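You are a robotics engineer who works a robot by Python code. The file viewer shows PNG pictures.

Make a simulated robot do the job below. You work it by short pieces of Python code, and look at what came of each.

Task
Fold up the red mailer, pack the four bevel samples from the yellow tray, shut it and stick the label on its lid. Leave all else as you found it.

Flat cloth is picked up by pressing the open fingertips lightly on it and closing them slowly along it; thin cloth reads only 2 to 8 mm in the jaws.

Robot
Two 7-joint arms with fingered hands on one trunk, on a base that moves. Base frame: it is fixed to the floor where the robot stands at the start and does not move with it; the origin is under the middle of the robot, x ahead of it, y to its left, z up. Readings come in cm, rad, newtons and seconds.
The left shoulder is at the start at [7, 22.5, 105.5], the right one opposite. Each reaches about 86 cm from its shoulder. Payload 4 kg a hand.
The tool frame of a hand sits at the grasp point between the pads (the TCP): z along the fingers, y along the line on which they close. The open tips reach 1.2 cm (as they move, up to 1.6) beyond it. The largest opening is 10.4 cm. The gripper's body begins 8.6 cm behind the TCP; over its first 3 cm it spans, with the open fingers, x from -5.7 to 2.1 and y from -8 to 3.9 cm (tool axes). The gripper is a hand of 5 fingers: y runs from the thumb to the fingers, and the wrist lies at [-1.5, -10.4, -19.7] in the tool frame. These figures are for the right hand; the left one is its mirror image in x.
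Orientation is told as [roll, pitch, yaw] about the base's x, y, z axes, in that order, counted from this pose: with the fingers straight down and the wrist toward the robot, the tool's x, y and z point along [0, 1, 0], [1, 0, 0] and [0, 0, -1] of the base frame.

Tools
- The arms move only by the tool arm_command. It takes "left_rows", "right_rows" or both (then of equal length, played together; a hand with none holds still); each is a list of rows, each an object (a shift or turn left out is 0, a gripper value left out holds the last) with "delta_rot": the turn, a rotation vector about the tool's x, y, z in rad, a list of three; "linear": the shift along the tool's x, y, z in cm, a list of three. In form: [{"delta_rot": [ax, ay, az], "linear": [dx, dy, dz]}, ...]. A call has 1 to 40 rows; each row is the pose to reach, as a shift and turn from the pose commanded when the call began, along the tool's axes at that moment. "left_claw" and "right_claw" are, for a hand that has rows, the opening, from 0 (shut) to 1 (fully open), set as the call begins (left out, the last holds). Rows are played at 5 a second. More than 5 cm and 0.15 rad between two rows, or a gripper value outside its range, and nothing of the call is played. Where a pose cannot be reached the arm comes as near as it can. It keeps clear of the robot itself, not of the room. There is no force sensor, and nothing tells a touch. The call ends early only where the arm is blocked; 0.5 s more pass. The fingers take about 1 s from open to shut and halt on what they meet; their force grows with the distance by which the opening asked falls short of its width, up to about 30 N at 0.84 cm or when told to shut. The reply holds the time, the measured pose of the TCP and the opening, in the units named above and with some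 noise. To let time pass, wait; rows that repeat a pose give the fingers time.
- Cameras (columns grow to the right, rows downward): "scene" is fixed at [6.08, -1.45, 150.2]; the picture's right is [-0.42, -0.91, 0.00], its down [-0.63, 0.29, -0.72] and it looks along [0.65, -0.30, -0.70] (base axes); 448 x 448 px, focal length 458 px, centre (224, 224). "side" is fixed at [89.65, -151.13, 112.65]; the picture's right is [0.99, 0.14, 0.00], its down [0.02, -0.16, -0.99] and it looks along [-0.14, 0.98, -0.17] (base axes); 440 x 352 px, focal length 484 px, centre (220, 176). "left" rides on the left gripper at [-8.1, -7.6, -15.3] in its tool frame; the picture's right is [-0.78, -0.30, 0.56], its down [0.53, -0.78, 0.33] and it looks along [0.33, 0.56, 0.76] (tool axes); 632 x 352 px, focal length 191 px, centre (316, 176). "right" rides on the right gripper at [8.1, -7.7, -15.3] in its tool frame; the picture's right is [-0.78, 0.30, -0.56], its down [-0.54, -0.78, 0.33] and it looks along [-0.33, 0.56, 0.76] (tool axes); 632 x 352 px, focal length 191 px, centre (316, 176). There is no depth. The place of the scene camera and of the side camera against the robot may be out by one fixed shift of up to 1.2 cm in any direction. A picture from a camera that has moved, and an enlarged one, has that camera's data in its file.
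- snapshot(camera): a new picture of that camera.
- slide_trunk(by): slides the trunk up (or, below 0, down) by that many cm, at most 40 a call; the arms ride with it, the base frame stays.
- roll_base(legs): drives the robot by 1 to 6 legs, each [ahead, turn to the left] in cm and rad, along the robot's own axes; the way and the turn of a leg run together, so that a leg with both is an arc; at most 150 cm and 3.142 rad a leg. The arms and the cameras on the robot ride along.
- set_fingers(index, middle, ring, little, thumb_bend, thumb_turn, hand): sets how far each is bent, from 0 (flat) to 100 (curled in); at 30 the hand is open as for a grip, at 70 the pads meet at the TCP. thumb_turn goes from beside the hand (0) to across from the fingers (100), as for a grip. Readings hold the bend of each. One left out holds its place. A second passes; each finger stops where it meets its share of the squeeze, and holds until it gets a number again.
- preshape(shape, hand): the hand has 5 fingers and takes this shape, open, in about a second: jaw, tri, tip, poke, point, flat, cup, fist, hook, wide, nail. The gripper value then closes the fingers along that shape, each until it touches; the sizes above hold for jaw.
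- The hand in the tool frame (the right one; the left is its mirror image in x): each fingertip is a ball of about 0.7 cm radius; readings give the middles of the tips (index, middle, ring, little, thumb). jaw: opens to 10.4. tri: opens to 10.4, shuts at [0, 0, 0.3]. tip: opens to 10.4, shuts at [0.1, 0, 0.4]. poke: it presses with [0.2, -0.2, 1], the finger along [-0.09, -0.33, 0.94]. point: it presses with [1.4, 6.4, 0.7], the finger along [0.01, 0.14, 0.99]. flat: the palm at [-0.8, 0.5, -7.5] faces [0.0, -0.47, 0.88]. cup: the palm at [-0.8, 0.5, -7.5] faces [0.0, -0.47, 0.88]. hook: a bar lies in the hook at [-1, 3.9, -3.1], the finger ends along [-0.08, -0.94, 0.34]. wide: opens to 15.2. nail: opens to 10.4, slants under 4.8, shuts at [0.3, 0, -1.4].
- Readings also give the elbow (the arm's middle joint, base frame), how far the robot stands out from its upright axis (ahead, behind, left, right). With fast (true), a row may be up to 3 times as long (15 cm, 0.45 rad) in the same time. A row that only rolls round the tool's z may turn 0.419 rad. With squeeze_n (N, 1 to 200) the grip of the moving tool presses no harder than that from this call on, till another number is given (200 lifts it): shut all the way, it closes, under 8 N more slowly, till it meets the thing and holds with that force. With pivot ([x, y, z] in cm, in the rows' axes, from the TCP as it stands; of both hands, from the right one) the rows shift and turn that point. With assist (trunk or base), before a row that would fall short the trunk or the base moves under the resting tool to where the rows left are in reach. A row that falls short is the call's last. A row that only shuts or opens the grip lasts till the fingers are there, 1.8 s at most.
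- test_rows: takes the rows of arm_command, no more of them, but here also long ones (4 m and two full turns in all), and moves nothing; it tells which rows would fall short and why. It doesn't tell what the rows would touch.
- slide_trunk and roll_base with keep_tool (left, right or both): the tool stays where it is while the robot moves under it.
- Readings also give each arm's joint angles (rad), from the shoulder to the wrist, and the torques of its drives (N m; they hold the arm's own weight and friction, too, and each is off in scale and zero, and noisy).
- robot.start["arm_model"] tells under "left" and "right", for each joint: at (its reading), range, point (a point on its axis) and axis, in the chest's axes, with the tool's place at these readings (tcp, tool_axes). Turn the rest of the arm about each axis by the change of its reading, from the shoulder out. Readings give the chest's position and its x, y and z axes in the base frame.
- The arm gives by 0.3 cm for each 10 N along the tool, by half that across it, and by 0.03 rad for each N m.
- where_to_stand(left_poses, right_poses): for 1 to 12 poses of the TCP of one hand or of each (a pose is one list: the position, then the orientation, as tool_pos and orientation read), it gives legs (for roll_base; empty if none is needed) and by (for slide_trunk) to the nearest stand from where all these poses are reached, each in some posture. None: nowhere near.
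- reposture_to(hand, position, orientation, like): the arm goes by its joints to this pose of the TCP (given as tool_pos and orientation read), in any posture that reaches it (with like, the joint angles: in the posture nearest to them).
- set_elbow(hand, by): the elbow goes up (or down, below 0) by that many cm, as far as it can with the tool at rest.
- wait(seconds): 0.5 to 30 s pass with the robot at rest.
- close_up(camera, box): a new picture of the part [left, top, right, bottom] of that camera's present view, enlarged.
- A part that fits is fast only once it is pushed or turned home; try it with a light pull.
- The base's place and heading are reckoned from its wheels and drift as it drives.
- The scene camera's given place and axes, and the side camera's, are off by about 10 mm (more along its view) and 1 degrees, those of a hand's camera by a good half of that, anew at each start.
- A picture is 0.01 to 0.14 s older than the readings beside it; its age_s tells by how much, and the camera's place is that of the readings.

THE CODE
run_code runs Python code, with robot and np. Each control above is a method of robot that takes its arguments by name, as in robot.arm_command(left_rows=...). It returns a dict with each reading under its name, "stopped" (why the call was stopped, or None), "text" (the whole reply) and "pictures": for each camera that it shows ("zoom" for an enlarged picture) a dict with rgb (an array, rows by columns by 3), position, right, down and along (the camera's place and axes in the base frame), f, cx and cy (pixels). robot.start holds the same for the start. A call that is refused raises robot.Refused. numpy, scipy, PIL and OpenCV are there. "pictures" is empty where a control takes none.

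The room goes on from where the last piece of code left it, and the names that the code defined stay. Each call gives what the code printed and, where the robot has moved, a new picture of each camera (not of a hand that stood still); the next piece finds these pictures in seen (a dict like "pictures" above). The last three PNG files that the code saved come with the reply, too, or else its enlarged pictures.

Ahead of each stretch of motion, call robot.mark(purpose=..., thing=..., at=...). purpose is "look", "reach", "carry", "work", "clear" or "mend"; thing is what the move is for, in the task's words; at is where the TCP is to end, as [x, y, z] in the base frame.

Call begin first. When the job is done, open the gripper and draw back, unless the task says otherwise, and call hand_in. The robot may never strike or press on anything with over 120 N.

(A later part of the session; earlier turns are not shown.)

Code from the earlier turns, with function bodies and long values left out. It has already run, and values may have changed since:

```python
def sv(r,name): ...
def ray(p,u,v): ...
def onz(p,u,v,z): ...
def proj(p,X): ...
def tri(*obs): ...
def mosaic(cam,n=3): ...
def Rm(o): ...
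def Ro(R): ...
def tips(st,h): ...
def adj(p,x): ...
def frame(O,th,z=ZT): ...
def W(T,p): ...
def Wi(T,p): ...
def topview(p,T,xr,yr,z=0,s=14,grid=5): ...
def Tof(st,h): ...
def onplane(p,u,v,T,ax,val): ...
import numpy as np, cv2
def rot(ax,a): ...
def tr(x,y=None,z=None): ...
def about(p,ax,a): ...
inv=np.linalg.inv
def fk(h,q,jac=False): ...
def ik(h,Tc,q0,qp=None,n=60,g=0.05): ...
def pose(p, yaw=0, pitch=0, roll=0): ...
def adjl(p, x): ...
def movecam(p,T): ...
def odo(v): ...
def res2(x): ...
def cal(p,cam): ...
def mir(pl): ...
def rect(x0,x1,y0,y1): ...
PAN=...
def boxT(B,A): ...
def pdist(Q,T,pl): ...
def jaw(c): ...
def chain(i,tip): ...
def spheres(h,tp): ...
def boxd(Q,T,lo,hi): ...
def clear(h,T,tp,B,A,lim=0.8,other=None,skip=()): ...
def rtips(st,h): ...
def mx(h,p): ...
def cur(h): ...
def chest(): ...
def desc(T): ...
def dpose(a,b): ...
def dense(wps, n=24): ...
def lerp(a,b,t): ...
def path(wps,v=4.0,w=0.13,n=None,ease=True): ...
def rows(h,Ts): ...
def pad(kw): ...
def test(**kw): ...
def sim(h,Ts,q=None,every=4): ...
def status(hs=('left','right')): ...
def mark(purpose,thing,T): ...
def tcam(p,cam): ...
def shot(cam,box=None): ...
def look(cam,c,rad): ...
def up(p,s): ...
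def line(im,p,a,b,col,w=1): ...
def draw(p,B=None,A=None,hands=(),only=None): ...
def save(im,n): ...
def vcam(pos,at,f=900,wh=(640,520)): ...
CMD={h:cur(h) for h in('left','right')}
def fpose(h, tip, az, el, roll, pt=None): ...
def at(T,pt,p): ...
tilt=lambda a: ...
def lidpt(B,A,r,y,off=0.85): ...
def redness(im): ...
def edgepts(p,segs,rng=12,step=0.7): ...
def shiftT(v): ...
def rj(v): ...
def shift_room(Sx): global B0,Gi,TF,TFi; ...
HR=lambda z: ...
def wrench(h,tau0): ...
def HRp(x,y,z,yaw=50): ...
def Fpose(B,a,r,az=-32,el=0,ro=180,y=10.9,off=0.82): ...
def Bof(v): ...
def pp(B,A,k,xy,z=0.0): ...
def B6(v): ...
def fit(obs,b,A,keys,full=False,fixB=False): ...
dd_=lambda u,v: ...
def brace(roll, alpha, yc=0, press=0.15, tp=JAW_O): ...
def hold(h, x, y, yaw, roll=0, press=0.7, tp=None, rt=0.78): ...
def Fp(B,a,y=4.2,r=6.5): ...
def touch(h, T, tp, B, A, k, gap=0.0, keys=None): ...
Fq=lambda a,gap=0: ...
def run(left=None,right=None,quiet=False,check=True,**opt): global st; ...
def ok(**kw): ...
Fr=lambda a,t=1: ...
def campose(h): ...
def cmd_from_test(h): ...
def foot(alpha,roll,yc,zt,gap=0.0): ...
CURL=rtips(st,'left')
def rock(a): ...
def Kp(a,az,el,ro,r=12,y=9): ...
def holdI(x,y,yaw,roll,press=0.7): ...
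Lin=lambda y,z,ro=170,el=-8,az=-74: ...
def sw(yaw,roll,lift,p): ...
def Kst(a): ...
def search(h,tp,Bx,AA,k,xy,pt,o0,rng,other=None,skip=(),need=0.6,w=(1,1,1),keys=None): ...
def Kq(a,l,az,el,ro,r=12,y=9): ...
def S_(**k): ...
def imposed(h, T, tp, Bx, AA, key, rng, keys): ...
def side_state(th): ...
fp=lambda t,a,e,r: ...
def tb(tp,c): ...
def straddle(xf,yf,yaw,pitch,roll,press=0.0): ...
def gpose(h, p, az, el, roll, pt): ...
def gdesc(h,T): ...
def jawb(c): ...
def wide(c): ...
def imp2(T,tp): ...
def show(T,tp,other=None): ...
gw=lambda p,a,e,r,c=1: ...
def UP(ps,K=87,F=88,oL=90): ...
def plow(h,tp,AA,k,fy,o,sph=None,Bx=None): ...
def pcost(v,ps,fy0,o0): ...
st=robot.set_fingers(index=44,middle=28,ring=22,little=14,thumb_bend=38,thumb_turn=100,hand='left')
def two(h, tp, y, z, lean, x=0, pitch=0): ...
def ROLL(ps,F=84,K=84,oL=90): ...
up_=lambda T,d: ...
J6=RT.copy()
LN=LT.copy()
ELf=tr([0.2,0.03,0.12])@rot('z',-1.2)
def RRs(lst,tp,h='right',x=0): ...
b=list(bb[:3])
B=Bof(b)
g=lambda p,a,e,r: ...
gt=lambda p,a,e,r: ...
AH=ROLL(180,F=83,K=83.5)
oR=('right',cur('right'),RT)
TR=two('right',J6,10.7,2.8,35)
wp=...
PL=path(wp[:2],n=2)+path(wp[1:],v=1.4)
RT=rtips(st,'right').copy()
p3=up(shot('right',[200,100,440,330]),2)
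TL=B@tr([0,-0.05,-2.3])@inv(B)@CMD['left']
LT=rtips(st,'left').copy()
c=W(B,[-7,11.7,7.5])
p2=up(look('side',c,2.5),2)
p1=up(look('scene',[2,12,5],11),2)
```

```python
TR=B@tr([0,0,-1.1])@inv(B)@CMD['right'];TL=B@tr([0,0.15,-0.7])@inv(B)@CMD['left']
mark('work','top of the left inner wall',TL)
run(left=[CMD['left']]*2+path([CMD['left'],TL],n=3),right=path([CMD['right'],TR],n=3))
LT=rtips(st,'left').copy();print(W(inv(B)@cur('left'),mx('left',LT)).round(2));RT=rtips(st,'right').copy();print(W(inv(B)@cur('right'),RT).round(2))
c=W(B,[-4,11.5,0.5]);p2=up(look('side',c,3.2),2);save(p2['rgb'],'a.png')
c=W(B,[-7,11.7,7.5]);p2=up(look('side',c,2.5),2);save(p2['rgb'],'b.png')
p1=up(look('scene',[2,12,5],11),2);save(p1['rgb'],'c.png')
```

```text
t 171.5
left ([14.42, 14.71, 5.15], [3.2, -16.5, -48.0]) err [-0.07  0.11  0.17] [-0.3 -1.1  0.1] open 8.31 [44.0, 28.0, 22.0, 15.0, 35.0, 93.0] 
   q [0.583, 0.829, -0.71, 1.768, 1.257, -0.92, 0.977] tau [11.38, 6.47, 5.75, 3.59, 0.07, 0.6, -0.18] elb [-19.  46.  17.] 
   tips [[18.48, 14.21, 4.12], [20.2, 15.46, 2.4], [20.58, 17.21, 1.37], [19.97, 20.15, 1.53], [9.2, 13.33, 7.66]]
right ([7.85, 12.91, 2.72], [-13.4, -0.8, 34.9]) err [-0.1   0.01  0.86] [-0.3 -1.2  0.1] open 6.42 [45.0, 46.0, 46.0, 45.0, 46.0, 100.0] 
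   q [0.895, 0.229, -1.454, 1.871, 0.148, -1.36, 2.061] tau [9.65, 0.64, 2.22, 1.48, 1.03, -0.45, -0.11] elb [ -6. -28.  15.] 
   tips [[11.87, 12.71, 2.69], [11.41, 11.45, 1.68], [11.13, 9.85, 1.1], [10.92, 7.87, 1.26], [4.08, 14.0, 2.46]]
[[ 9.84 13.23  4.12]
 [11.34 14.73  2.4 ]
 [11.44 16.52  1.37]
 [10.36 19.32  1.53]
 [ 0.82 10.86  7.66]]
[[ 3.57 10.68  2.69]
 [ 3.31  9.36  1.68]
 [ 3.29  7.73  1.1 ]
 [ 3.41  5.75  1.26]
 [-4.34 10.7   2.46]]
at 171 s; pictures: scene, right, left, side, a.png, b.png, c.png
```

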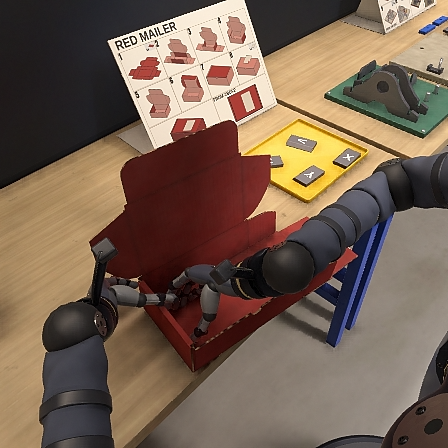

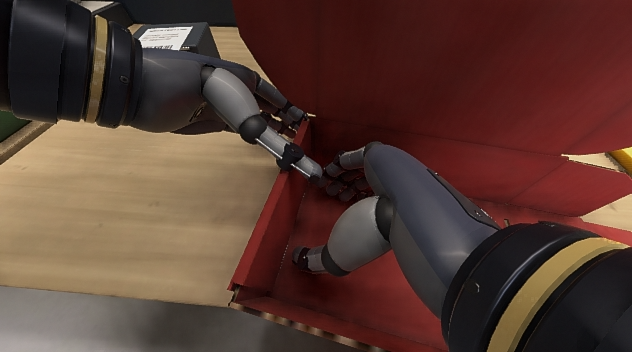

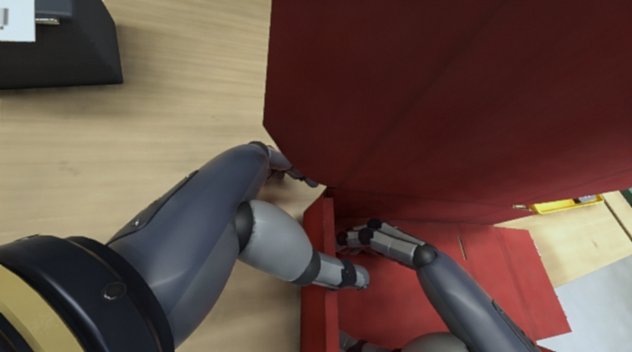

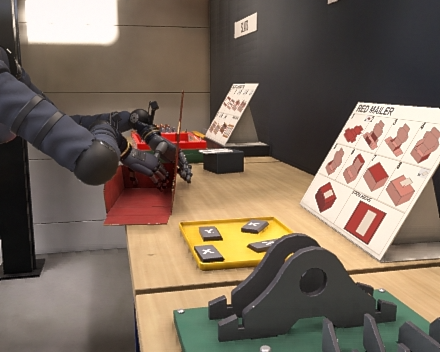

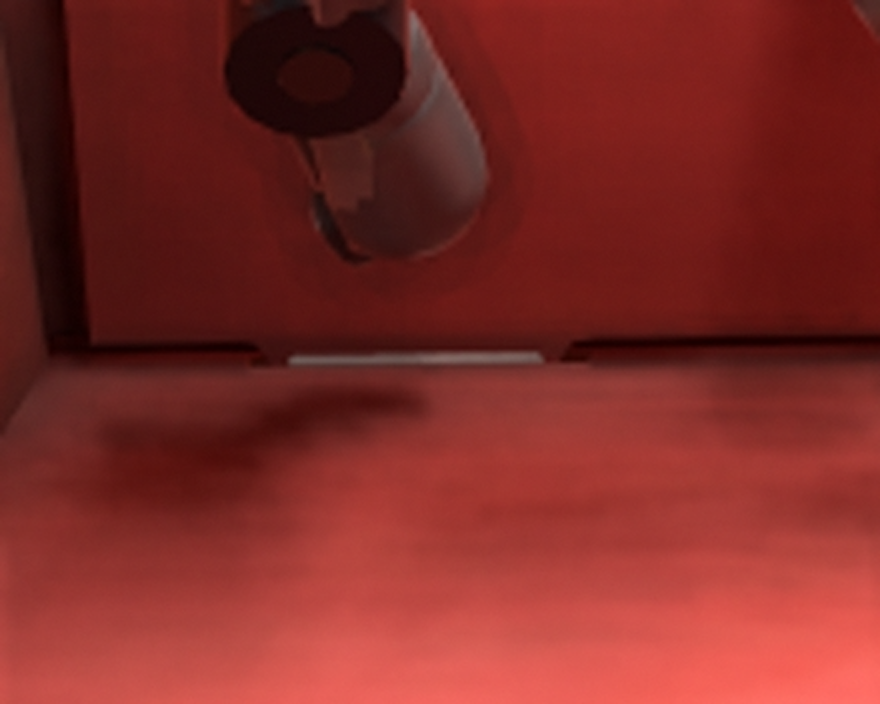

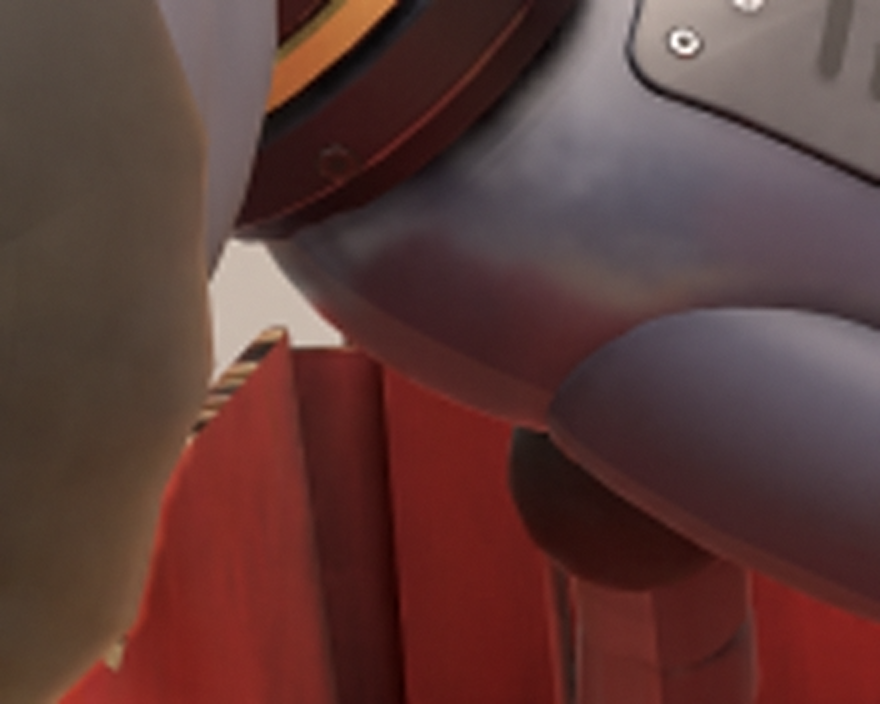

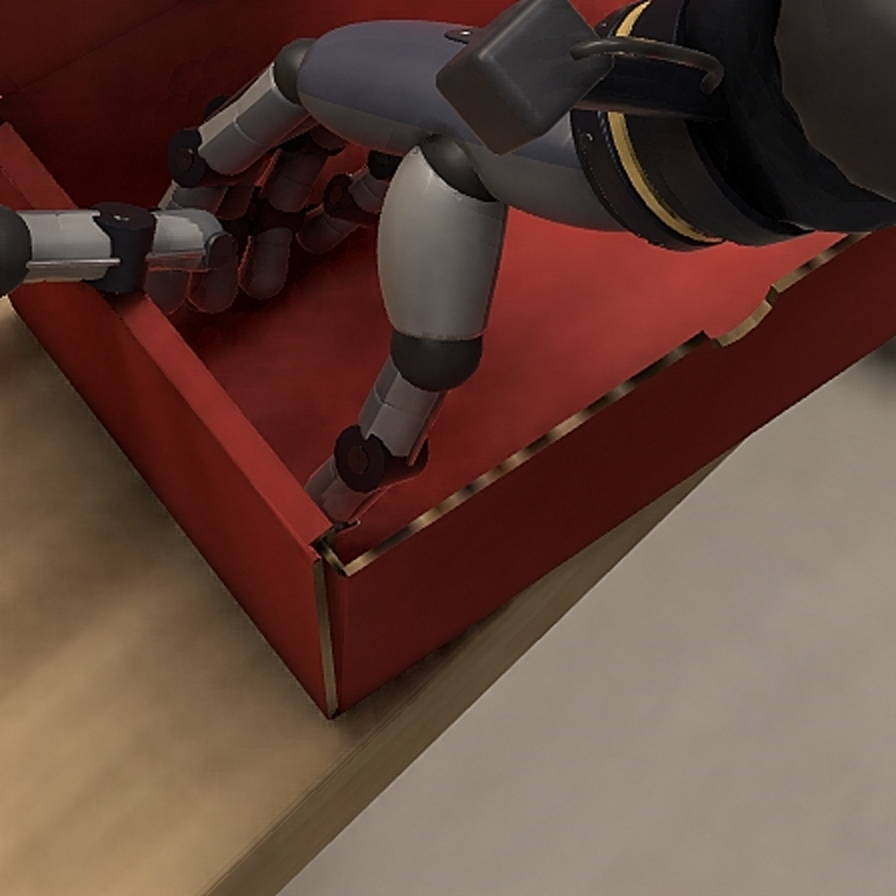

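```python
p2=up(look('side',[4,-2,4],14),2);save(p2['rgb'],'b.png')
p1=up(look('scene',[5,2,6],24),2);save(p1['rgb'],'a.png')
```

```text
at 171 s; pictures: b.png, a.png
```

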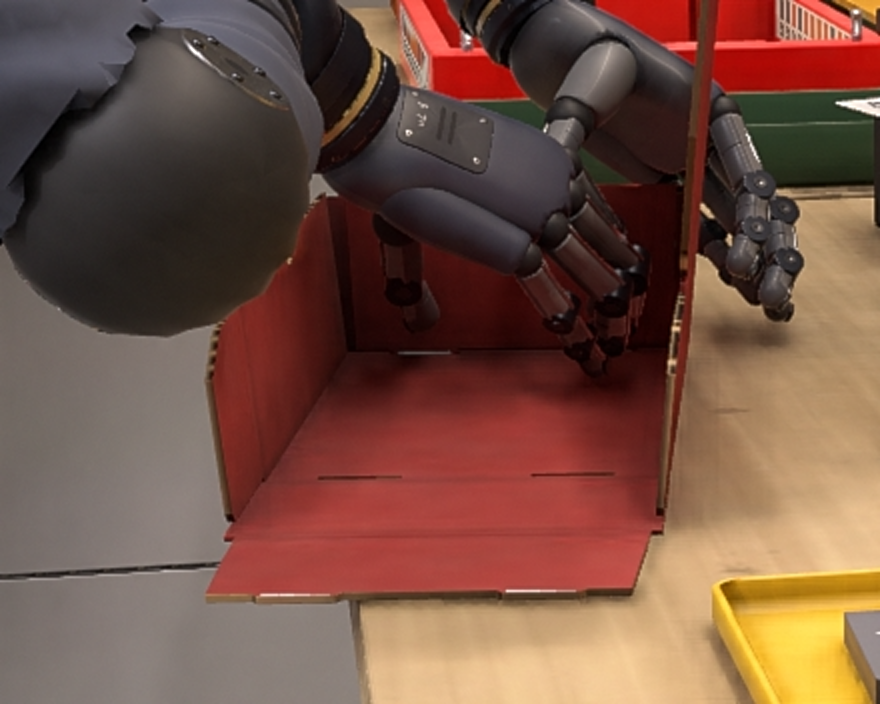

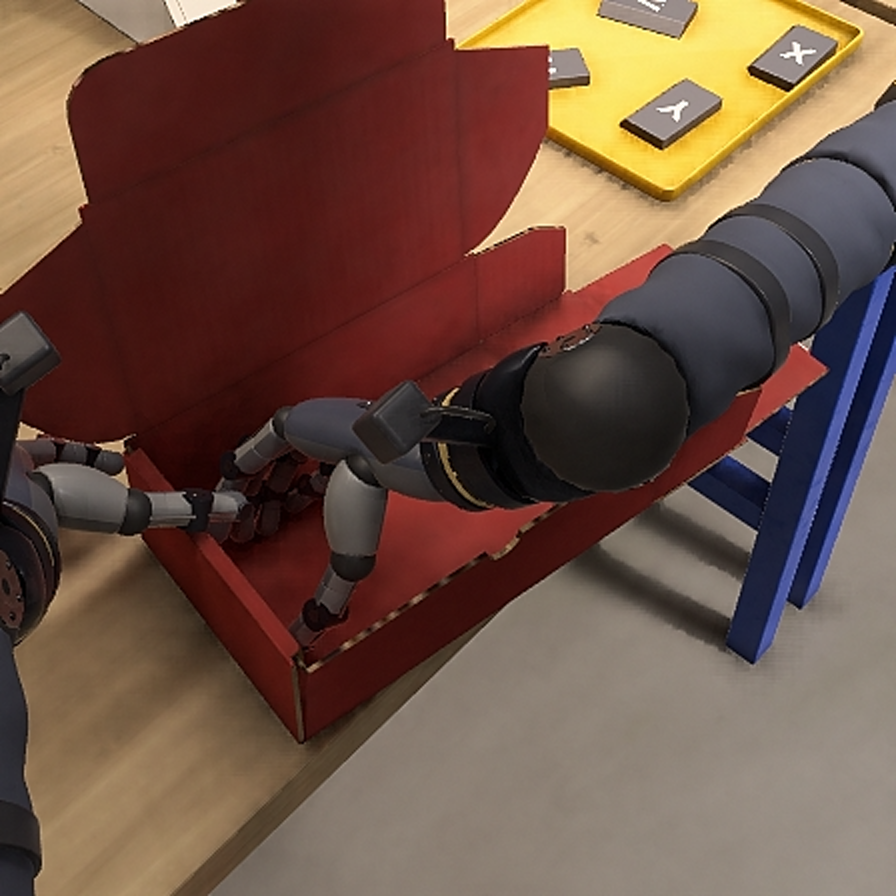

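```python
A0=dict(F=83,K=83.5,lid=0,eFL=90,eKL=90,oL=90,sL=88,iL=92)
obs=[(p1,'oL',(-7.8,12.05),(302,741)),(p1,'oL',(-7.8,19.7),(294,656)),(p1,'oL',(7.8,19.7),(124,453)),(p1,'F',(-15.25,11.85),(310,670)),(p1,'lid',(30.2,11),(80,207)),(p1,'iR',(7.08,-27.62),(666,244)),(p1,'iR',(-7.08,-27.62),(828,371)),(p1,'eKR',(13.4,-19.03),(565,227)),(p1,'dR',(27.3,-17.62),(548,46)),
(p2,'oR',(-7.8,-19.7),(224,540)),(p2,'oR',(7.8,-19.7),(663,533)),(p2,'iR',(-7.08,-27.62),(207,598)),(p2,'iR',(7.08,-27.62),(633,591)),(p2,'eFR',(-13.4,-19.03),(208,377))]
bb,AA=fit(obs,b,A0,['F','K','lid'])
b=list(bb[:3]);B=Bof(b);A0=dict(AA)
print(W(B,[[-7.8,-12,0],[-7.8,-19.7,0],[-7.1,-27.6,0],[7.1,-27.6,0]]).round(1))
def fb(h,t,a,e,r,pt=None):return B@fpose(h,t,a,e,r,CURL[1] if pt is None else pt)
def S_(**k):d=dict(A0);d.update(k);return d
def tch(k,xy,o,AA,keys=None):
    Ts=boxT(np.eye(4),AA);return touch('right',fb('right',W(Ts[k],[xy[0],xy[1],-0.85]),*o),CURL,B,AA,k,keys=keys)
WL=wide(0.55).copy();WL[4]=[0,-5.8,0.25];WL[:4]=jaw((4.8-0.7)/5.2)[:4]
HL=B@hold('left',0.0,0.3,0,-18,press=0,tp=WL);print(desc(inv(B)@HL),W(inv(B)@HL,mx('left',WL)).round(1).tolist(),clear('left',HL,WL,B,A0,1.5))
oL_=('left',HL,WL);EK=[];EF=[]
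for ph,o in[(0,(100,-20,100)),(25,(97,-20,100)),(55,(90,-20,100)),(85,(82,-20,100)),(116,(74,-20,100))]:
    AA=S_(eKR=ph);T=tch('eKR',(12.3,-17.6),o,AA);EK.append(T);print('K',ph,W(inv(B)@T,CURL[1]).round(1),clear('right',T,CURL,B,AA,0.9,other=oL_),ok(right=path([CMD['right'],T]))[:60])
for ph,o in[(0,(36,-12,128)),(25,(42,-14,128)),(55,(54,-16,126)),(85,(64,-16,124)),(116,(74,-16,122))]:
    AA=S_(eFR=ph,eKR=62);T=tch('eFR',(-12.3,-17.6),o,AA);EF.append(T);print('F',ph,W(inv(B)@T,CURL[1]).round(1),clear('right',T,CURL,B,AA,0.9,other=oL_),ok(right=path([CMD['right'],T]))[:60])
```

```text
b [ 6.62  3.98 -9.92  0.    0.    0.  ] {'F': 83.1, 'K': 85.0, 'lid': -1.1, 'eFL': 90.0, 'eKL': 90.0, 'oL': 90.0, 'sL': 88.0, 'iL': 92.0} res mm [0.1, 0.6, -0.0, 2.3, 0.9, -2.4, -1.3, 0.8, 0.2, 0.3, -0.2, 0.8, 0.1, 0.2, 0.4, -0.3, 0.1, -2.8, 1.0, -0.7, 0.3, -0.1, 0.2, 0.9, -0.1, 1.4, 0.1, 0.5]
[[ -3.1  -6.5   0. ]
 [ -4.5 -14.1   0. ]
 [ -5.1 -22.    0. ]
 [  8.9 -24.4   0. ]]
([-0.0, 0.3, 1.55], [0.0, 3.3, -18.0]) [[4.8, -0.4, 1.7], [4.8, 1.2, 1.1], [4.9, 2.9, 1.0], [4.7, 4.9, 2.2], [-5.8, 0.2, 1.0]] {'base': ('thumb2', -0.02), 'F': ('thumb2', 1.07), 'K': ('middle1', 1.15), 'table': ('thumb2', 0.18)}
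K 0 [  8.9 -17.6   4.7] {'eKR': ('middle2', 0.0), 'table': ('little2', 0.38)} ok
K 25 [  6.4 -17.4   4.9] {'eKR': ('middle2', -0.0), 'table': ('little2', 0.6)} ok
K 55 [  3.8 -15.8   5.1] {'eKR': ('middle2', -0.0), 'oR': ('little2', 0.64), 'sR': ('little2', 0.62), 'iR': ('little2', 0.66), 'table': ('little2', 0.82)} ok
K 85 [  2.4 -13.2   5.2] {'eKR': ('middle2', 0.0), 'oR': ('little2', 0.75)} ok
K 116 [  2.4 -10.3   5.2] {'eKR': ('index2', 0.0), 'oR': ('little2', 0.75)} ok
F 0 [-10.  -17.6   4.5] {'eFR': ('index2', 0.01)} ok
F 25 [ -7.  -17.6   4.9] {'eFR': ('index2', 0.07)} ok
F 55 [ -4.  -15.8   5.2] {'eFR': ('middle2', 0.0), 'oR': ('little2', 0.18), 'sR': ('little2', 0.32), 'iR': ('little1', 0.38)} ok
F 85 [ -2.6 -13.2   5.4] {'eFR': ('middle2', 0.0), 'oR': ('little2', 0.34), 'table': ('little2', 0.64)} ok
F 116 [ -2.7 -10.1   5.4] {'eFR': ('middle2', 0.0), 'oR': ('little2', 0.32), 'table': ('little2', 0.52)} ok
at 171 s; pictures: scene, side
```

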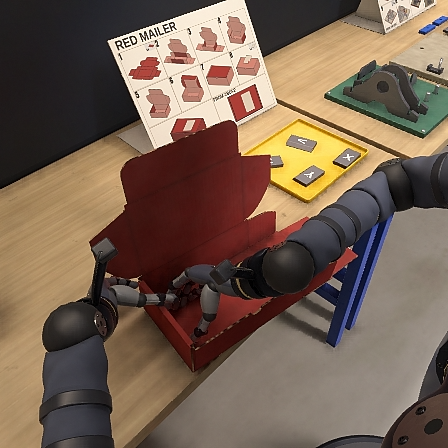

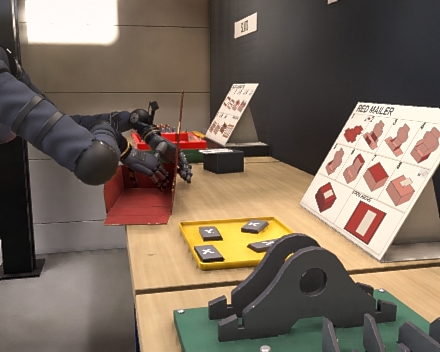

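```python
CURL2=CURL.copy();CURL2[3]=[-4.73,7.73,-3.82]
def fmt(c):return {k:(str(v[0]) if isinstance(v,tuple) else '',v[1] if isinstance(v,tuple) else v) for k,v in c.items()}
T0=CMD['right'];RM=fb('right',[6.5,-22.5,7.0],92,-22,100)
wpR=[T0,up_(T0,[0,-1.0,2.2]),two('right',J6,0,7.5,42,x=-0.5),gpose('right',[1.5,-13,9.5],108,-32,3,J6[0]),RM]
T0=CMD['left'];LA=B@tr([-0.3,3.0,10.0])@inv(B)@B@tr([0,0,0])@pose([0,0,0],0,3,-22)
wpL=[T0,up_(T0,[0,0.5,2.4]),up_(T0,[-1.2,4.0,4.6]),gpose('left',[4.2,15.5,10.3],-86,-55,6,LN[0]),LA]
n=18
PR=path(wpR,n=n);PL=path(wpL,n=n)
for a,c in zip(PL,PR):print(W(inv(B)@a,mx('left',LT))[[0,4]].round(1).tolist(),fmt(clear('left',a,LT,B,A0,0.8,other=('right',c,J6))),'|',W(inv(B)@c,J6)[[0,4]].round(1).tolist(),fmt(clear('right',c,J6,B,A0,0.8)))
print(fmt(clear('right',RM,CURL2,B,A0,1.5)));print(ok(left=PL,right=PR));sim('right',PR);sim('left',PL)
```

```text
[[10.0, 12.1, 4.8], [1.1, 9.6, 8.5]] {'dL': ('palm', 0.43), 'sL': ('thumb2', 0.73), 'iL': ('thumb2', 0.73)} | [[3.6, 9.0, 3.1], [-3.4, 8.9, 3.1]] {'base': ('ring2', 0.65)}
[[10.0, 12.6, 6.3], [1.0, 10.1, 10.1]] {'dL': ('palm', 0.05)} | [[3.6, 7.4, 4.8], [-3.4, 7.3, 4.8]] {}
[[9.6, 14.0, 7.5], [0.7, 11.6, 11.2]] {} | [[3.4, 4.8, 6.1], [-3.6, 4.8, 6.1]] {}
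[[9.0, 15.7, 8.2], [0.1, 13.2, 12.0]] {} | [[3.2, 2.0, 7.0], [-3.8, 2.1, 7.0]] {}
[[7.9, 16.1, 9.0], [-1.1, 13.7, 12.4]] {} | [[2.9, -0.7, 7.6], [-4.1, -0.8, 7.7]] {}
[[7.1, 16.1, 9.3], [-2.1, 13.6, 12.3]] {} | [[2.6, -3.4, 8.1], [-4.4, -3.7, 8.1]] {}
[[6.4, 16.0, 9.6], [-3.0, 13.6, 12.2]] {} | [[2.1, -6.0, 8.5], [-4.8, -6.8, 8.5]] {}
[[5.7, 15.8, 9.9], [-3.8, 13.5, 12.0]] {} | [[1.7, -8.3, 8.9], [-5.1, -9.7, 8.8]] {}
[[5.0, 15.7, 10.1], [-4.6, 13.5, 11.8]] {} | [[1.5, -10.6, 9.2], [-5.3, -12.5, 9.0]] {}
[[4.3, 15.5, 10.3], [-5.4, 13.5, 11.5]] {} | [[1.5, -12.9, 9.5], [-5.1, -15.3, 9.4]] {}
[[3.8, 14.7, 10.4], [-6.0, 12.8, 11.2]] {} | [[1.8, -15.2, 9.8], [-4.6, -18.0, 9.8]] {}
[[3.5, 12.8, 10.4], [-6.3, 11.2, 11.0]] {} | [[2.1, -17.3, 9.9], [-4.1, -20.4, 10.2]] {}
[[3.4, 10.8, 10.4], [-6.5, 9.4, 10.8]] {} | [[2.4, -19.1, 10.1], [-3.6, -22.6, 10.6]] {}
[[3.4, 8.8, 10.4], [-6.5, 7.6, 10.6]] {} | [[2.7, -20.6, 10.1], [-3.0, -24.5, 11.0]] {}
[[3.5, 6.9, 10.3], [-6.4, 5.8, 10.4]] {} | [[3.0, -21.9, 10.1], [-2.4, -26.2, 11.4]] {}
[[3.6, 4.9, 10.2], [-6.3, 4.0, 10.3]] {} | [[3.4, -23.0, 10.1], [-1.7, -27.6, 11.8]] {}
[[3.8, 3.3, 10.1], [-6.2, 2.5, 10.1]] {} | [[3.7, -23.8, 10.1], [-1.1, -28.6, 12.1]] {}
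[[3.9, 2.3, 10.0], [-6.1, 1.6, 10.0]] {} | [[3.9, -24.2, 10.0], [-0.7, -29.1, 12.2]] {}
{}
ok
0 [ 0.9   0.24 -1.44  1.89  0.18 -1.37  2.05] 0.0 elb [ -6. -28.  15.] wr [-5.  3. 19.]
4 [ 0.86  0.6  -1.35  2.24  0.2  -1.28  2.1 ] 0.0 elb [-10. -39.  17.] wr [-7. -9. 22.]
8 [ 0.82  1.17 -1.36  2.31  0.4  -0.45  1.93] 0.0 elb [-20. -52.  26.] wr [ -7. -25.  20.]
12 [ 1.89  1.22 -2.57  1.97  0.29  0.48  2.31] 0.01 elb [-19. -53.  38.] wr [ -1. -38.  18.]
16 [ 1.82  1.08 -2.57  1.58  0.16  1.04  2.64] 0.01 elb [-15. -51.  38.] wr [  7. -44.  17.]
17 [ 1.8   1.05 -2.57  1.53  0.16  1.1   2.67] 0.01 elb [-14. -51.  38.] wr [  8. -44.  16.]
0 [ 0.61  0.83 -0.71  1.77  1.27 -0.96  0.99] 0.0 elb [-19.  46.  17.] wr [ 7. 30. 21.]
4 [ 0.61  0.97 -0.64  1.84  1.38 -1.    0.94] 0.0 elb [-21.  49.  20.] wr [ 6. 34. 25.]
8 [ 0.55  1.07 -0.63  2.04  1.21 -0.93  0.94] 0.0 elb [-24.  51.  22.] wr [ 1. 32. 26.]
12 [ 0.57  1.01 -0.7   2.21  0.93 -1.03  1.01] 0.0 elb [-22.  49.  20.] wr [-2. 27. 27.]
16 [ 0.67  0.77 -0.84  2.24  0.71 -1.24  1.08] 0.0 elb [-17.  44.  17.] wr [-3. 19. 27.]
17 [ 0.69  0.74 -0.86  2.24  0.69 -1.27  1.08] 0.0 elb [-16.  43.  17.] wr [-3. 18. 27.]
at 171 s; pictures: scene, side
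```

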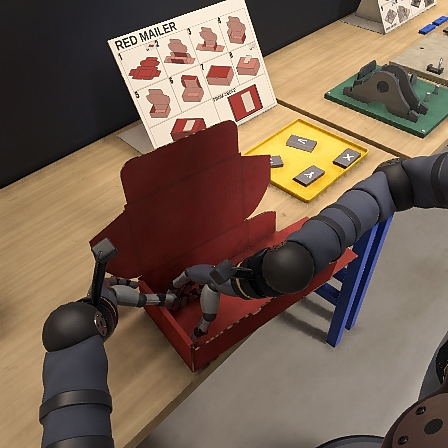

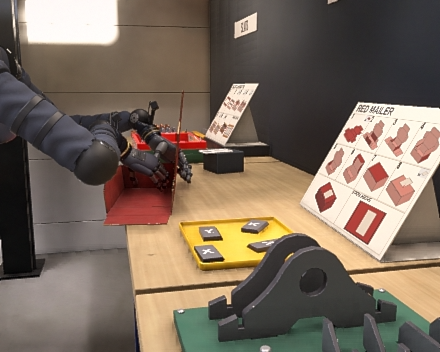

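```python
SW=[]
def side_state(th):return S_(oR=th,eFR=max(62,min(92,th+15)),eKR=max(62,min(92,th+15)))
for th,xy,o in[(0,(-6.0,-18.6),(20,0,162)),(12,(-6.0,-18.6),(20,-2,160)),(30,(-5.4,-18.6),(23,-5,152)),(55,(-4.6,-18.6),(30,-8,136)),(78,(-3.8,-18.6),(40,-12,116)),(90,(-3.2,-18.8),(48,-14,100))]:
    AA=side_state(th);T=tch('oR',xy,o,AA,keys=['oR','sR','iR']);SW.append(T);print(th,W(T,CURL2)[[0,1,2]].round(1).tolist(),fmt(clear('right',T,CURL2,B,AA,0.9,other=oL_)))
seq=PR[1::2]+[EK[0],EK[2],EK[4],fb('right',[-3,-22,6],60,-16,120),EF[0],EF[2],EF[4],fb('right',[-8,-20,4],30,-8,146),SW[0],SW[2],SW[3],SW[5]]
t=robot.test_rows(right_rows=rows('right',seq));print(t['text'],t.keys())
t=robot.test_rows(right_rows=rows('right',PR));print(t['text'])
print(robot.start['arm_model']['right']['joints'] if 'joints' in robot.start['arm_model']['right'] else robot.start['arm_model']['right'])
```

```text
0 [[-2.6, -15.5, -0.8], [-2.5, -13.3, -0.7], [-3.3, -11.9, -2.0]] {'oR': ('middle2', -0.0), 'sR': ('index2', 0.19), 'iR': ('index2', 0.04)}
12 [[-2.6, -15.5, 0.7], [-2.5, -13.3, 0.7], [-3.3, -12.0, -0.7]] {'oR': ('middle2', 0.0), 'sR': ('index2', 0.5), 'iR': ('index2', 0.4)}
30 [[-1.8, -15.1, 3.0], [-1.8, -12.9, 2.7], [-2.7, -11.9, 1.1]] {'oR': ('middle2', 0.0), 'sR': ('middle2', 0.55), 'iR': ('index2', 0.74)}
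55 [[-0.4, -13.4, 5.9], [-0.7, -11.5, 5.0], [-1.7, -11.0, 3.2]] {'oR': ('middle2', 0.0), 'sR': ('middle2', 0.55)}
78 [[1.1, -10.7, 7.9], [0.4, -9.4, 6.3], [-0.4, -9.8, 4.5]] {'oR': ('middle2', 0.0), 'sR': ('middle2', 0.55), 'iR': ('index2', 0.9)}
90 [[1.9, -9.0, 8.8], [1.3, -8.1, 6.8], [0.8, -9.1, 5.1]] {'eFR': ('middle2', 0.38), 'oR': ('middle2', 0.0), 'sR': ('middle2', 0.4), 'iR': ('index2', 0.7)}
every row is in reach
right fingertips at the last pose, as now bent (base frame): [[47.5, -35.7, 91.7], [47.1, -35.9, 90.1], [46.7, -36.4, 88.6], [46.9, -37.7, 87.0], [40.1, -37.8, 93.4]] dict_keys(['stopped', 'text', 'every row is in reach', 'right fingertips at the last pose, as now bent (base frame)', 'pictures'])
every row is in reach
right fingertips at the last pose, as now bent (base frame): [[60.0, -44.9, 92.1], [59.9, -45.6, 90.5], [60.1, -46.4, 89.1], [61.2, -47.4, 87.7], [56.1, -51.3, 94.6]]
{'at': [-0.17506, 1.33081, 0.66375, 2.02319, 1.34966, -1.48999, 0.29775], 'range': [[-1.15192, 2.96706], [-0.40143, 2.56563], [-2.56563, 2.56563], [0.03491, 2.51327], [-2.86234, 2.86234], [-2.00713, 2.00713], [-3.00197, 3.00197]], 'point': [[6.98, -15.48, 0.01], [6.98, -22.48, 0.01], [6.57, -32.1, -2.3], [7.38, -54.83, -6.8], [16.1, -53.8, -1.78], [33.16, -47.62, 8.95], [36.47, -47.62, 4.56]], 'axis': [[0.0, -1.0, 0.0002], [-0.9848, 0.0, 0.1739], [-0.0413, -0.9714, -0.2339], [-0.4737, -0.1871, 0.8606], [0.8093, 0.293, 0.5091], [0.235, -0.9558, 0.1765], [0.602, 0.0005, -0.7985]], 'slides': [False, False, False, False, False, False, False], 'tcp': [43.61, -46.11, -10.77], 'tool_axes': [[-0.0007, 1.0, 0.0001], [1.0, 0.0007, 0.0002], [0.0002, 0.0001, -1.0]]}
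at 171 s; pictures: scene, side
```

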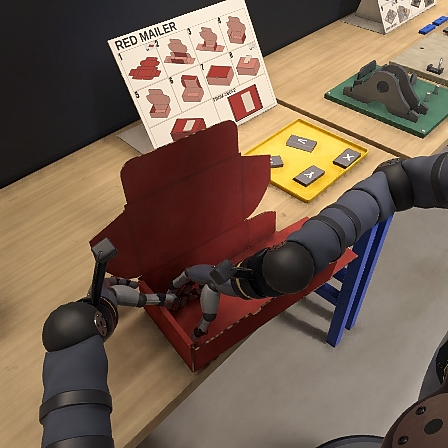

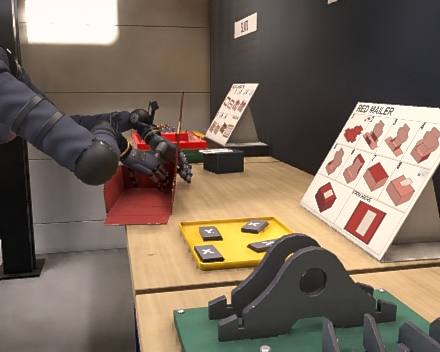

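```python
mark('clear','left inner wall of the red mailer',PR[6])
run(left=PL[:7],right=PR[:7])
c=W(B,[-4,11.5,0.5]);p2=up(look('side',c,3.2),2);save(p2['rgb'],'a.png')
c=W(B,[4,11.5,0.5]);p2=up(look('side',c,3.2),2);save(p2['rgb'],'b.png')
sim('right',PR[7:],every=2)
```

```text
t 173.5
left ([11.39, 19.36, 10.28], [1.8, -9.3, -42.2]) err [-0.14  0.14 -0.05] [-0.6 -1.4  0.1] open 7.51 [44.0, 28.0, 22.0, 15.0, 42.0, 97.0] 
   q [0.548, 1.037, -0.618, 1.969, 1.293, -0.93, 0.941] tau [10.29, 7.65, 6.31, 2.86, 0.11, 0.87, -0.13] elb [-23.  50.  21.] 
   tips [[15.52, 18.75, 9.69], [17.49, 20.07, 8.32], [18.06, 21.89, 7.54], [17.56, 24.82, 7.93], [6.48, 18.83, 11.04]]
right ([3.87, -2.64, 8.72], [-6.8, -2.0, 48.3]) err [ 0.04 -0.11  0.16] [ 0.1 -0.5 -0. ] open 6.42 [45.0, 46.0, 45.0, 44.0, 45.0, 100.0] 
   q [0.801, 0.908, -1.319, 2.353, 0.234, -0.927, 2.066] tau [10.81, 4.29, 5.76, 4.76, -0.46, 0.45, -0.07] elb [-15. -47.  21.] 
   tips [[7.89, -2.4, 8.78], [7.58, -3.44, 7.49], [7.55, -4.96, 6.46], [7.49, -6.85, 6.24], [0.0, -1.92, 8.6]]
0 [ 0.79  1.05 -1.32  2.34  0.29 -0.69  2.02] 0.0 elb [-18. -50.  23.] wr [ -8. -21.  20.]
2 [ 0.96  1.27 -1.52  2.25  0.6  -0.2   1.76] 0.0 elb [-22. -54.  29.] wr [ -6. -29.  19.]
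4 [ 1.88  1.22 -2.57  2.07  0.54  0.32  2.02] 0.07 elb [-19. -53.  38.] wr [ -3. -35.  18.]
6 [ 1.88  1.21 -2.57  1.87  0.19  0.65  2.44] 0.0 elb [-18. -53.  38.] wr [  1. -40.  18.]
8 [ 1.84  1.13 -2.57  1.67  0.15  0.93  2.59] 0.01 elb [-16. -52.  38.] wr [  5. -43.  17.]
10 [ 1.8   1.05 -2.57  1.54  0.16  1.1   2.67] 0.01 elb [-14. -51.  38.] wr [  8. -44.  16.]
at 174 s; pictures: scene, right, left, side, a.png, b.png
```

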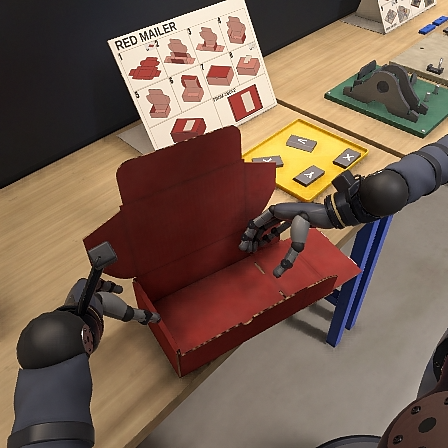

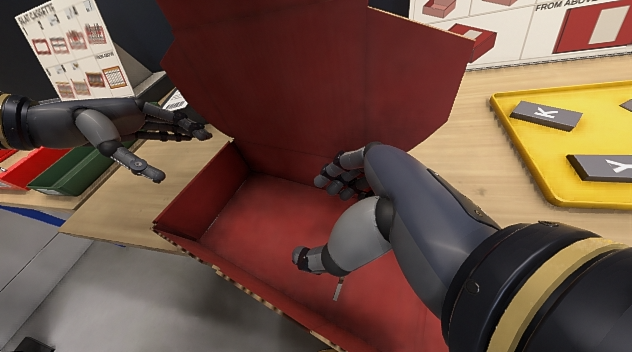

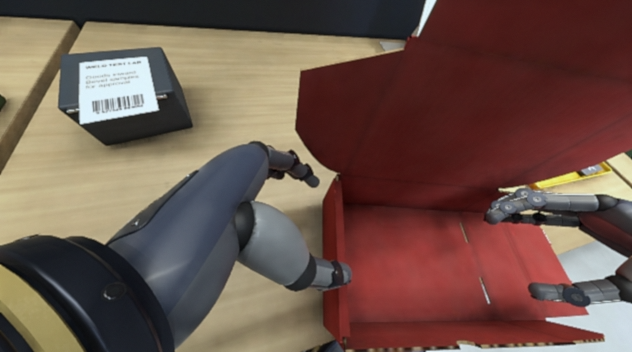

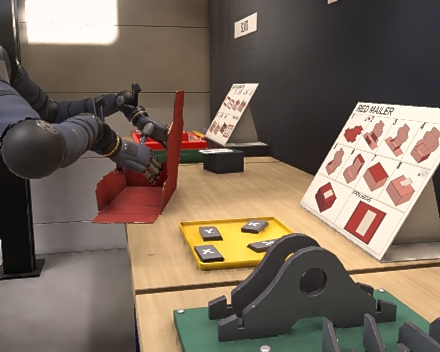

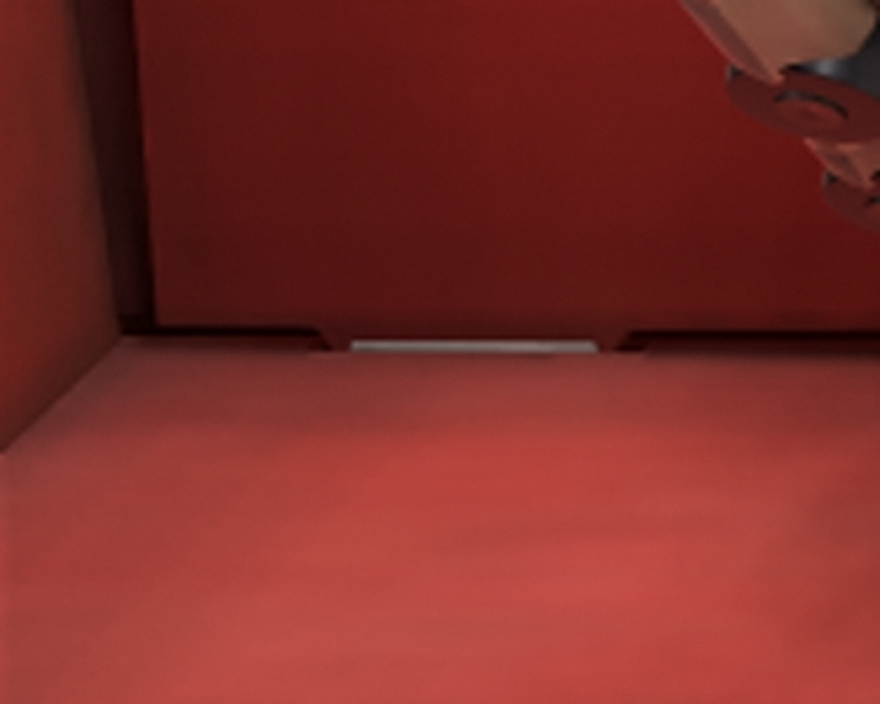

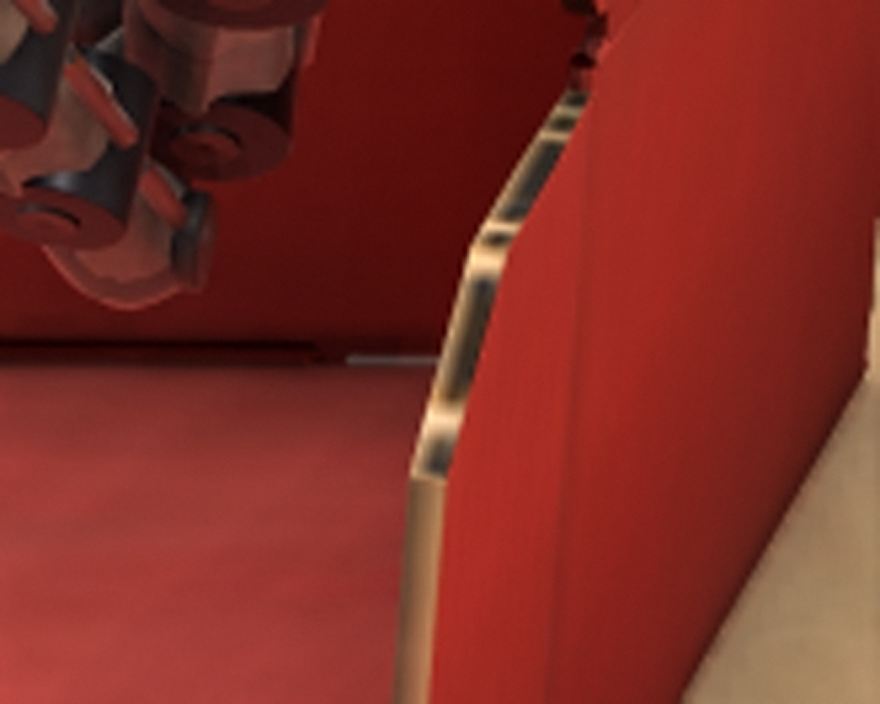

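```python
p2=up(look('side',[3,-2,6],16),2);save(p2['rgb'],'b.png')
p1=up(look('scene',[5,2,6],25),2);save(p1['rgb'],'a.png')
```

```text
at 174 s; pictures: b.png, a.png
```

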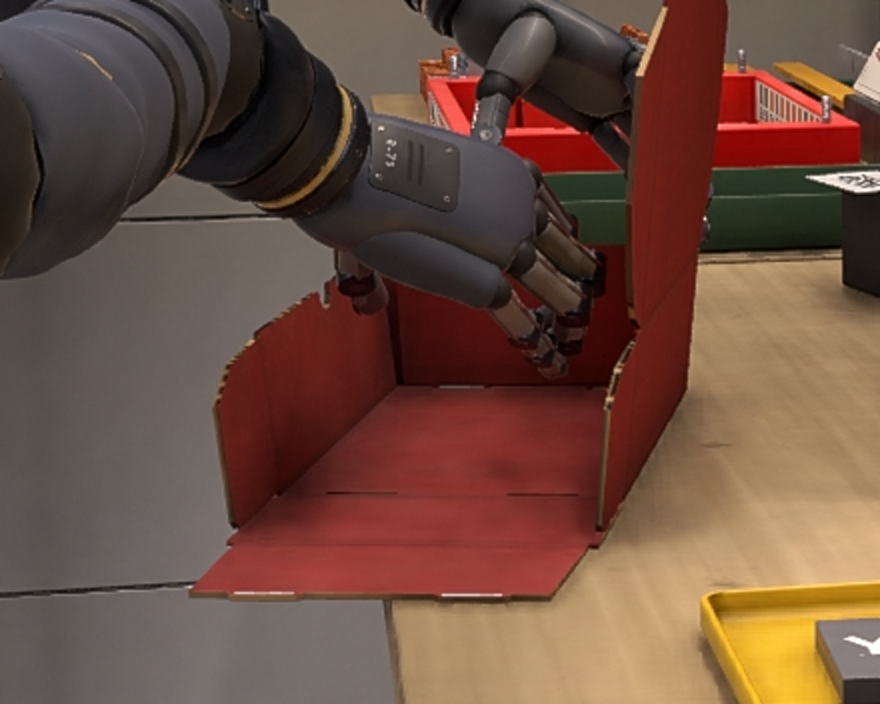

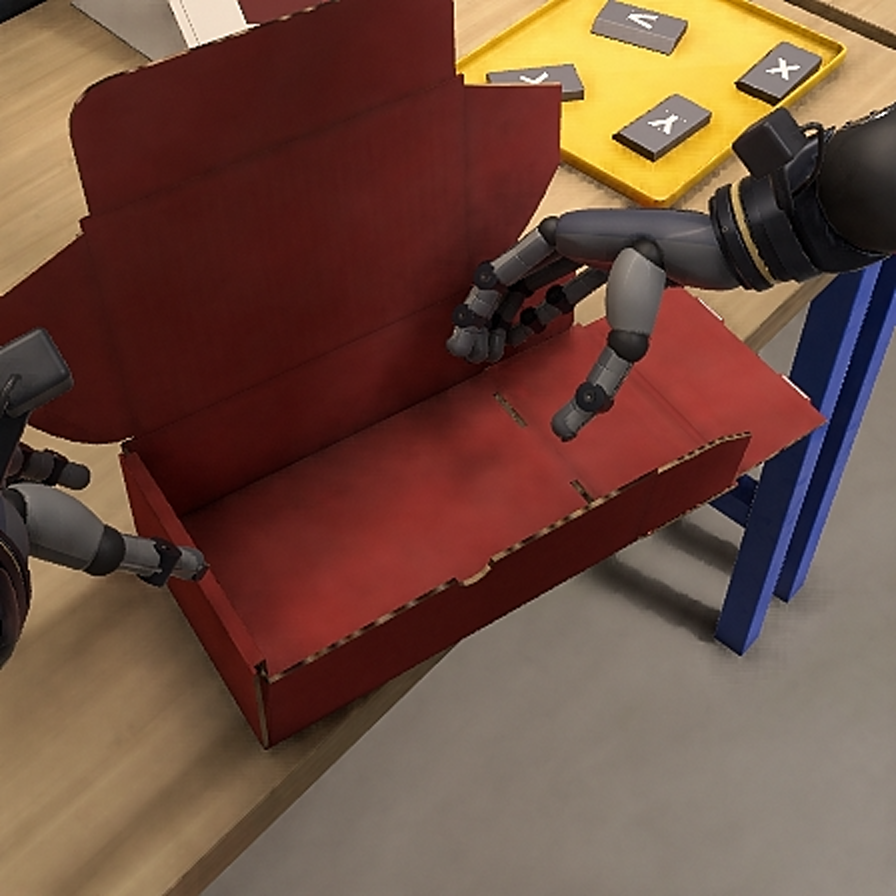

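```python
obs=[(p1,'oL',(-7.8,12.05),(265,748)),(p1,'oL',(-7.8,19.7),(256,668)),(p1,'oL',(7.8,19.7),(121,455)),(p1,'F',(-15.25,11.85),(271,679)),(p1,'lid',(30.2,11),(81,218)),(p1,'iR',(-7.08,-27.62),(825,421)),(p1,'dR',(27.3,-17.62),(560,85)),(p1,'eFR',(-13.4,-19.03),(750,434)),
(p2,'oR',(-7.8,-19.7),(226,544)),(p2,'oR',(7.8,-19.7),(598,546)),(p2,'iR',(-7.08,-27.62),(189,594)),(p2,'iR',(7.08,-27.62),(551,598)),(p2,'eFR',(-13.4,-19.03),(215,404))]
bb,AA=fit(obs,b,A0,['F','K','lid'],full=True)
bb,AA=fit(obs,b,A0,['F','K','lid'])
b=list(bb[:3]);B=Bof(b);A0=dict(AA)
print(W(B,[[-7.8,12,0],[-7.8,-12,0],[-7.8,-19.7,0],[-7.1,-27.6,0],[7.1,-27.6,0]]).round(1))
def com(Bx,AA):
    Ts=boxT(Bx,AA);m=0;c=np.zeros(3)
    for k,v in PAN.items():
        P_=np.array(v[3]);x,y=P_[:,0],P_[:,1];cr=x*np.roll(y,-1)-np.roll(x,-1)*y;a=cr.sum()/2;cx=((x+np.roll(x,-1))*cr).sum()/6/a;cy=((y+np.roll(y,-1))*cr).sum()/6/a
        m+=abs(a);c+=abs(a)*W(Ts[k],[cx,cy,0])
    return c/m,m
print(com(B,A0))
print(fmt(clear('right',cur('right'),J6,B,A0,2)),fmt(clear('left',cur('left'),LT,B,A0,2)))
```

```text
b [  6.14   5.76 -14.92   0.16   0.27   0.43] {'F': 83.4, 'K': 96.3, 'lid': -19.4, 'eFL': 90.0, 'eKL': 90.0, 'oL': 90.0, 'sL': 88.0, 'iL': 92.0} res mm [1.0, 0.3, 0.2, 0.8, 0.1, -2.5, -1.7, 0.7, -0.6, 0.0, 0.7, 0.8, 0.4, -0.0, 0.8, -0.5, 1.0, -1.6, 0.4, 0.0, 0.6, 0.3, -0.2, 1.0, 0.1, -0.1]
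b [  6.24   5.63 -15.18   0.     0.     0.  ] {'F': 83.6, 'K': 95.6, 'lid': -18.6, 'eFL': 90.0, 'eKL': 90.0, 'oL': 90.0, 'sL': 88.0, 'iL': 92.0} res mm [0.9, -0.0, -0.2, 1.2, 0.5, -2.4, -2.2, 0.9, -1.0, 0.6, 1.2, 0.5, 0.3, -0.4, 0.7, -0.4, 1.2, -0.9, 0.5, 0.2, 0.4, 0.4, -0.5, 0.6, 0.3, 0.5]
[[  1.9  19.3   0. ]
 [ -4.4  -3.9   0. ]
 [ -6.5 -11.3   0. ]
 [ -7.8 -19.1   0. ]
 [  5.9 -22.9   0. ]]
(array([8.56993669, 3.86152048, 6.94168102]), np.float64(2007.3891999999996))
{'K': ('ring1', 0.44), 'lid': ('middle0', 0.34), 'eKR': ('ring1', 0.64), 'dR': ('ring0', 0.24)} {'dL': ('index1', 1.12)}
at 174 s; pictures: none, as the robot has not moved
```

```python
A0.update(K=84,lid=0)
q=np.array(st['right_joint angles']);print(fk('right',q)[0].round(1) if isinstance(fk('right',q),tuple) else fk('right',q).round(1))
oL_=None
HL=B@hold('left',0.0,0.3,0,-18,press=0,tp=WL);oL_=('left',HL,WL)
RM=fb('right',[6.5,-22.8,7.0],92,-22,100)
wpR=[CMD['right'],gpose('right',[1.0,-14,9.5],108,-32,3,J6[0]),RM];PR=path(wpR,n=11)
for c in PR:print(W(inv(B)@c,J6)[[0,4]].round(1).tolist(),fmt(clear('right',c,J6,B,A0,1.5)))
import inspect
Tc=inv(chest())@CMD['right'] if True else None
for qp in([0.5,0.6,-0.9,2.35,0.8,-1.1,1.5],[0.2,0.3,-0.6,2.35,1.2,-1.4,1.0]):
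    try:
        r=ik('right',Tc,q,qp=np.array(qp),n=400);qq=r[0] if isinstance(r,tuple) else r;print(np.round(qq,2));sim('right',PR,q=qq,every=5)
    except Exception as e:print('ERR',e)
```

```text
[[  0.1   1.    0.1  43. ]
 [  0.7  -0.1   0.7  -3.1]
 [  0.7  -0.   -0.7 -26.7]
 [  0.    0.    0.    1. ]]
[[2.9, -8.5, 8.7], [-4.0, -10.1, 8.6]] {}
[[1.8, -10.7, 9.1], [-5.0, -12.6, 8.9]] {}
[[0.9, -13.3, 9.4], [-5.7, -15.6, 9.3]] {}
[[1.4, -15.6, 9.7], [-5.1, -18.3, 9.7]] {}
[[1.9, -17.7, 9.9], [-4.4, -20.7, 10.2]] {}
[[2.4, -19.5, 10.0], [-3.7, -23.0, 10.6]] {}
[[2.8, -21.0, 10.1], [-3.0, -24.9, 11.0]] {}
[[3.1, -22.3, 10.1], [-2.3, -26.5, 11.4]] {}
[[3.5, -23.4, 10.1], [-1.6, -27.9, 11.8]] {}
[[3.7, -24.1, 10.1], [-1.0, -28.9, 12.0]] {}
[[3.9, -24.5, 10.0], [-0.7, -29.4, 12.2]] {}
[ 0.32  0.71 -0.78  2.34  0.36 -1.05  1.6 ]
0 [ 0.27  0.78 -0.75  2.37  0.39 -0.95  1.6 ] 0.0 elb [-23. -45.  12.] wr [ -9. -19.  21.]
5 [ 0.31  1.38 -0.85  2.14  2.41 -0.34  0.03] 0.0 elb [-27. -55.  29.] wr [ -6. -36.  18.]
10 [ 0.43  1.26 -0.81  1.74  2.55 -1.03  0.11] 0.0 elb [-25. -54.  26.] wr [  3. -43.  16.]
[ 0.03  0.33 -0.4   2.34  0.4  -1.23  1.11]
0 [-0.02  0.38 -0.35  2.37  0.48 -1.17  1.09] 0.0 elb [-30. -34.   5.] wr [ -9. -19.  21.]
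5 [-0.21  0.86 -0.01  2.14  1.71 -0.86  0.5 ] 0.0 elb [-34. -48.  14.] wr [ -6. -36.  18.]
10 [ 0.06  0.91 -0.12  1.74  2.1  -1.34  0.41] 0.0 elb [-28. -49.  15.] wr [  3. -43.  16.]
at 174 s; pictures: none, as the robot has not moved
```

```python
LA=B@pose([-0.3,3.0,10.0],0,3,-22)
wpL=[CMD['left'],gpose('left',[3.6,14.5,10.4],-86,-58,6,LN[0]),LA];PL=path(wpL,n=11)
good=True
for a,c in zip(PL,PR):
    cl=clear('left',a,LT,B,A0,1.0,other=('right',c,J6));print(W(inv(B)@a,mx('left',LT))[[0,4]].round(1).tolist(),fmt(cl));good&=not cl
if good:
    mark('reach','back-right ear of the red mailer',RM)
    st=robot.set_elbow(hand='right',by=-13);status(('right',))
    run(left=PL,right=PR)
```

```text
[[5.4, 15.0, 9.8], [-3.8, 11.9, 12.1]] {}
[[5.0, 15.0, 10.0], [-4.3, 12.2, 12.0]] {}
[[4.5, 14.9, 10.2], [-5.0, 12.3, 11.8]] {}
[[4.0, 14.6, 10.3], [-5.6, 12.4, 11.6]] {}
[[3.4, 14.0, 10.4], [-6.3, 12.1, 11.4]] {}
[[3.2, 12.1, 10.4], [-6.6, 10.5, 11.1]] {}
[[3.3, 9.8, 10.4], [-6.6, 8.5, 10.8]] {}
[[3.4, 7.5, 10.3], [-6.5, 6.5, 10.6]] {}
[[3.6, 5.3, 10.2], [-6.4, 4.4, 10.3]] {}
[[3.7, 3.4, 10.1], [-6.2, 2.7, 10.1]] {}
[[3.9, 2.3, 10.0], [-6.1, 1.6, 10.0]] {'lid': ('ring2', 1.0)}
at 174 s; pictures: none, as the robot has not moved
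```

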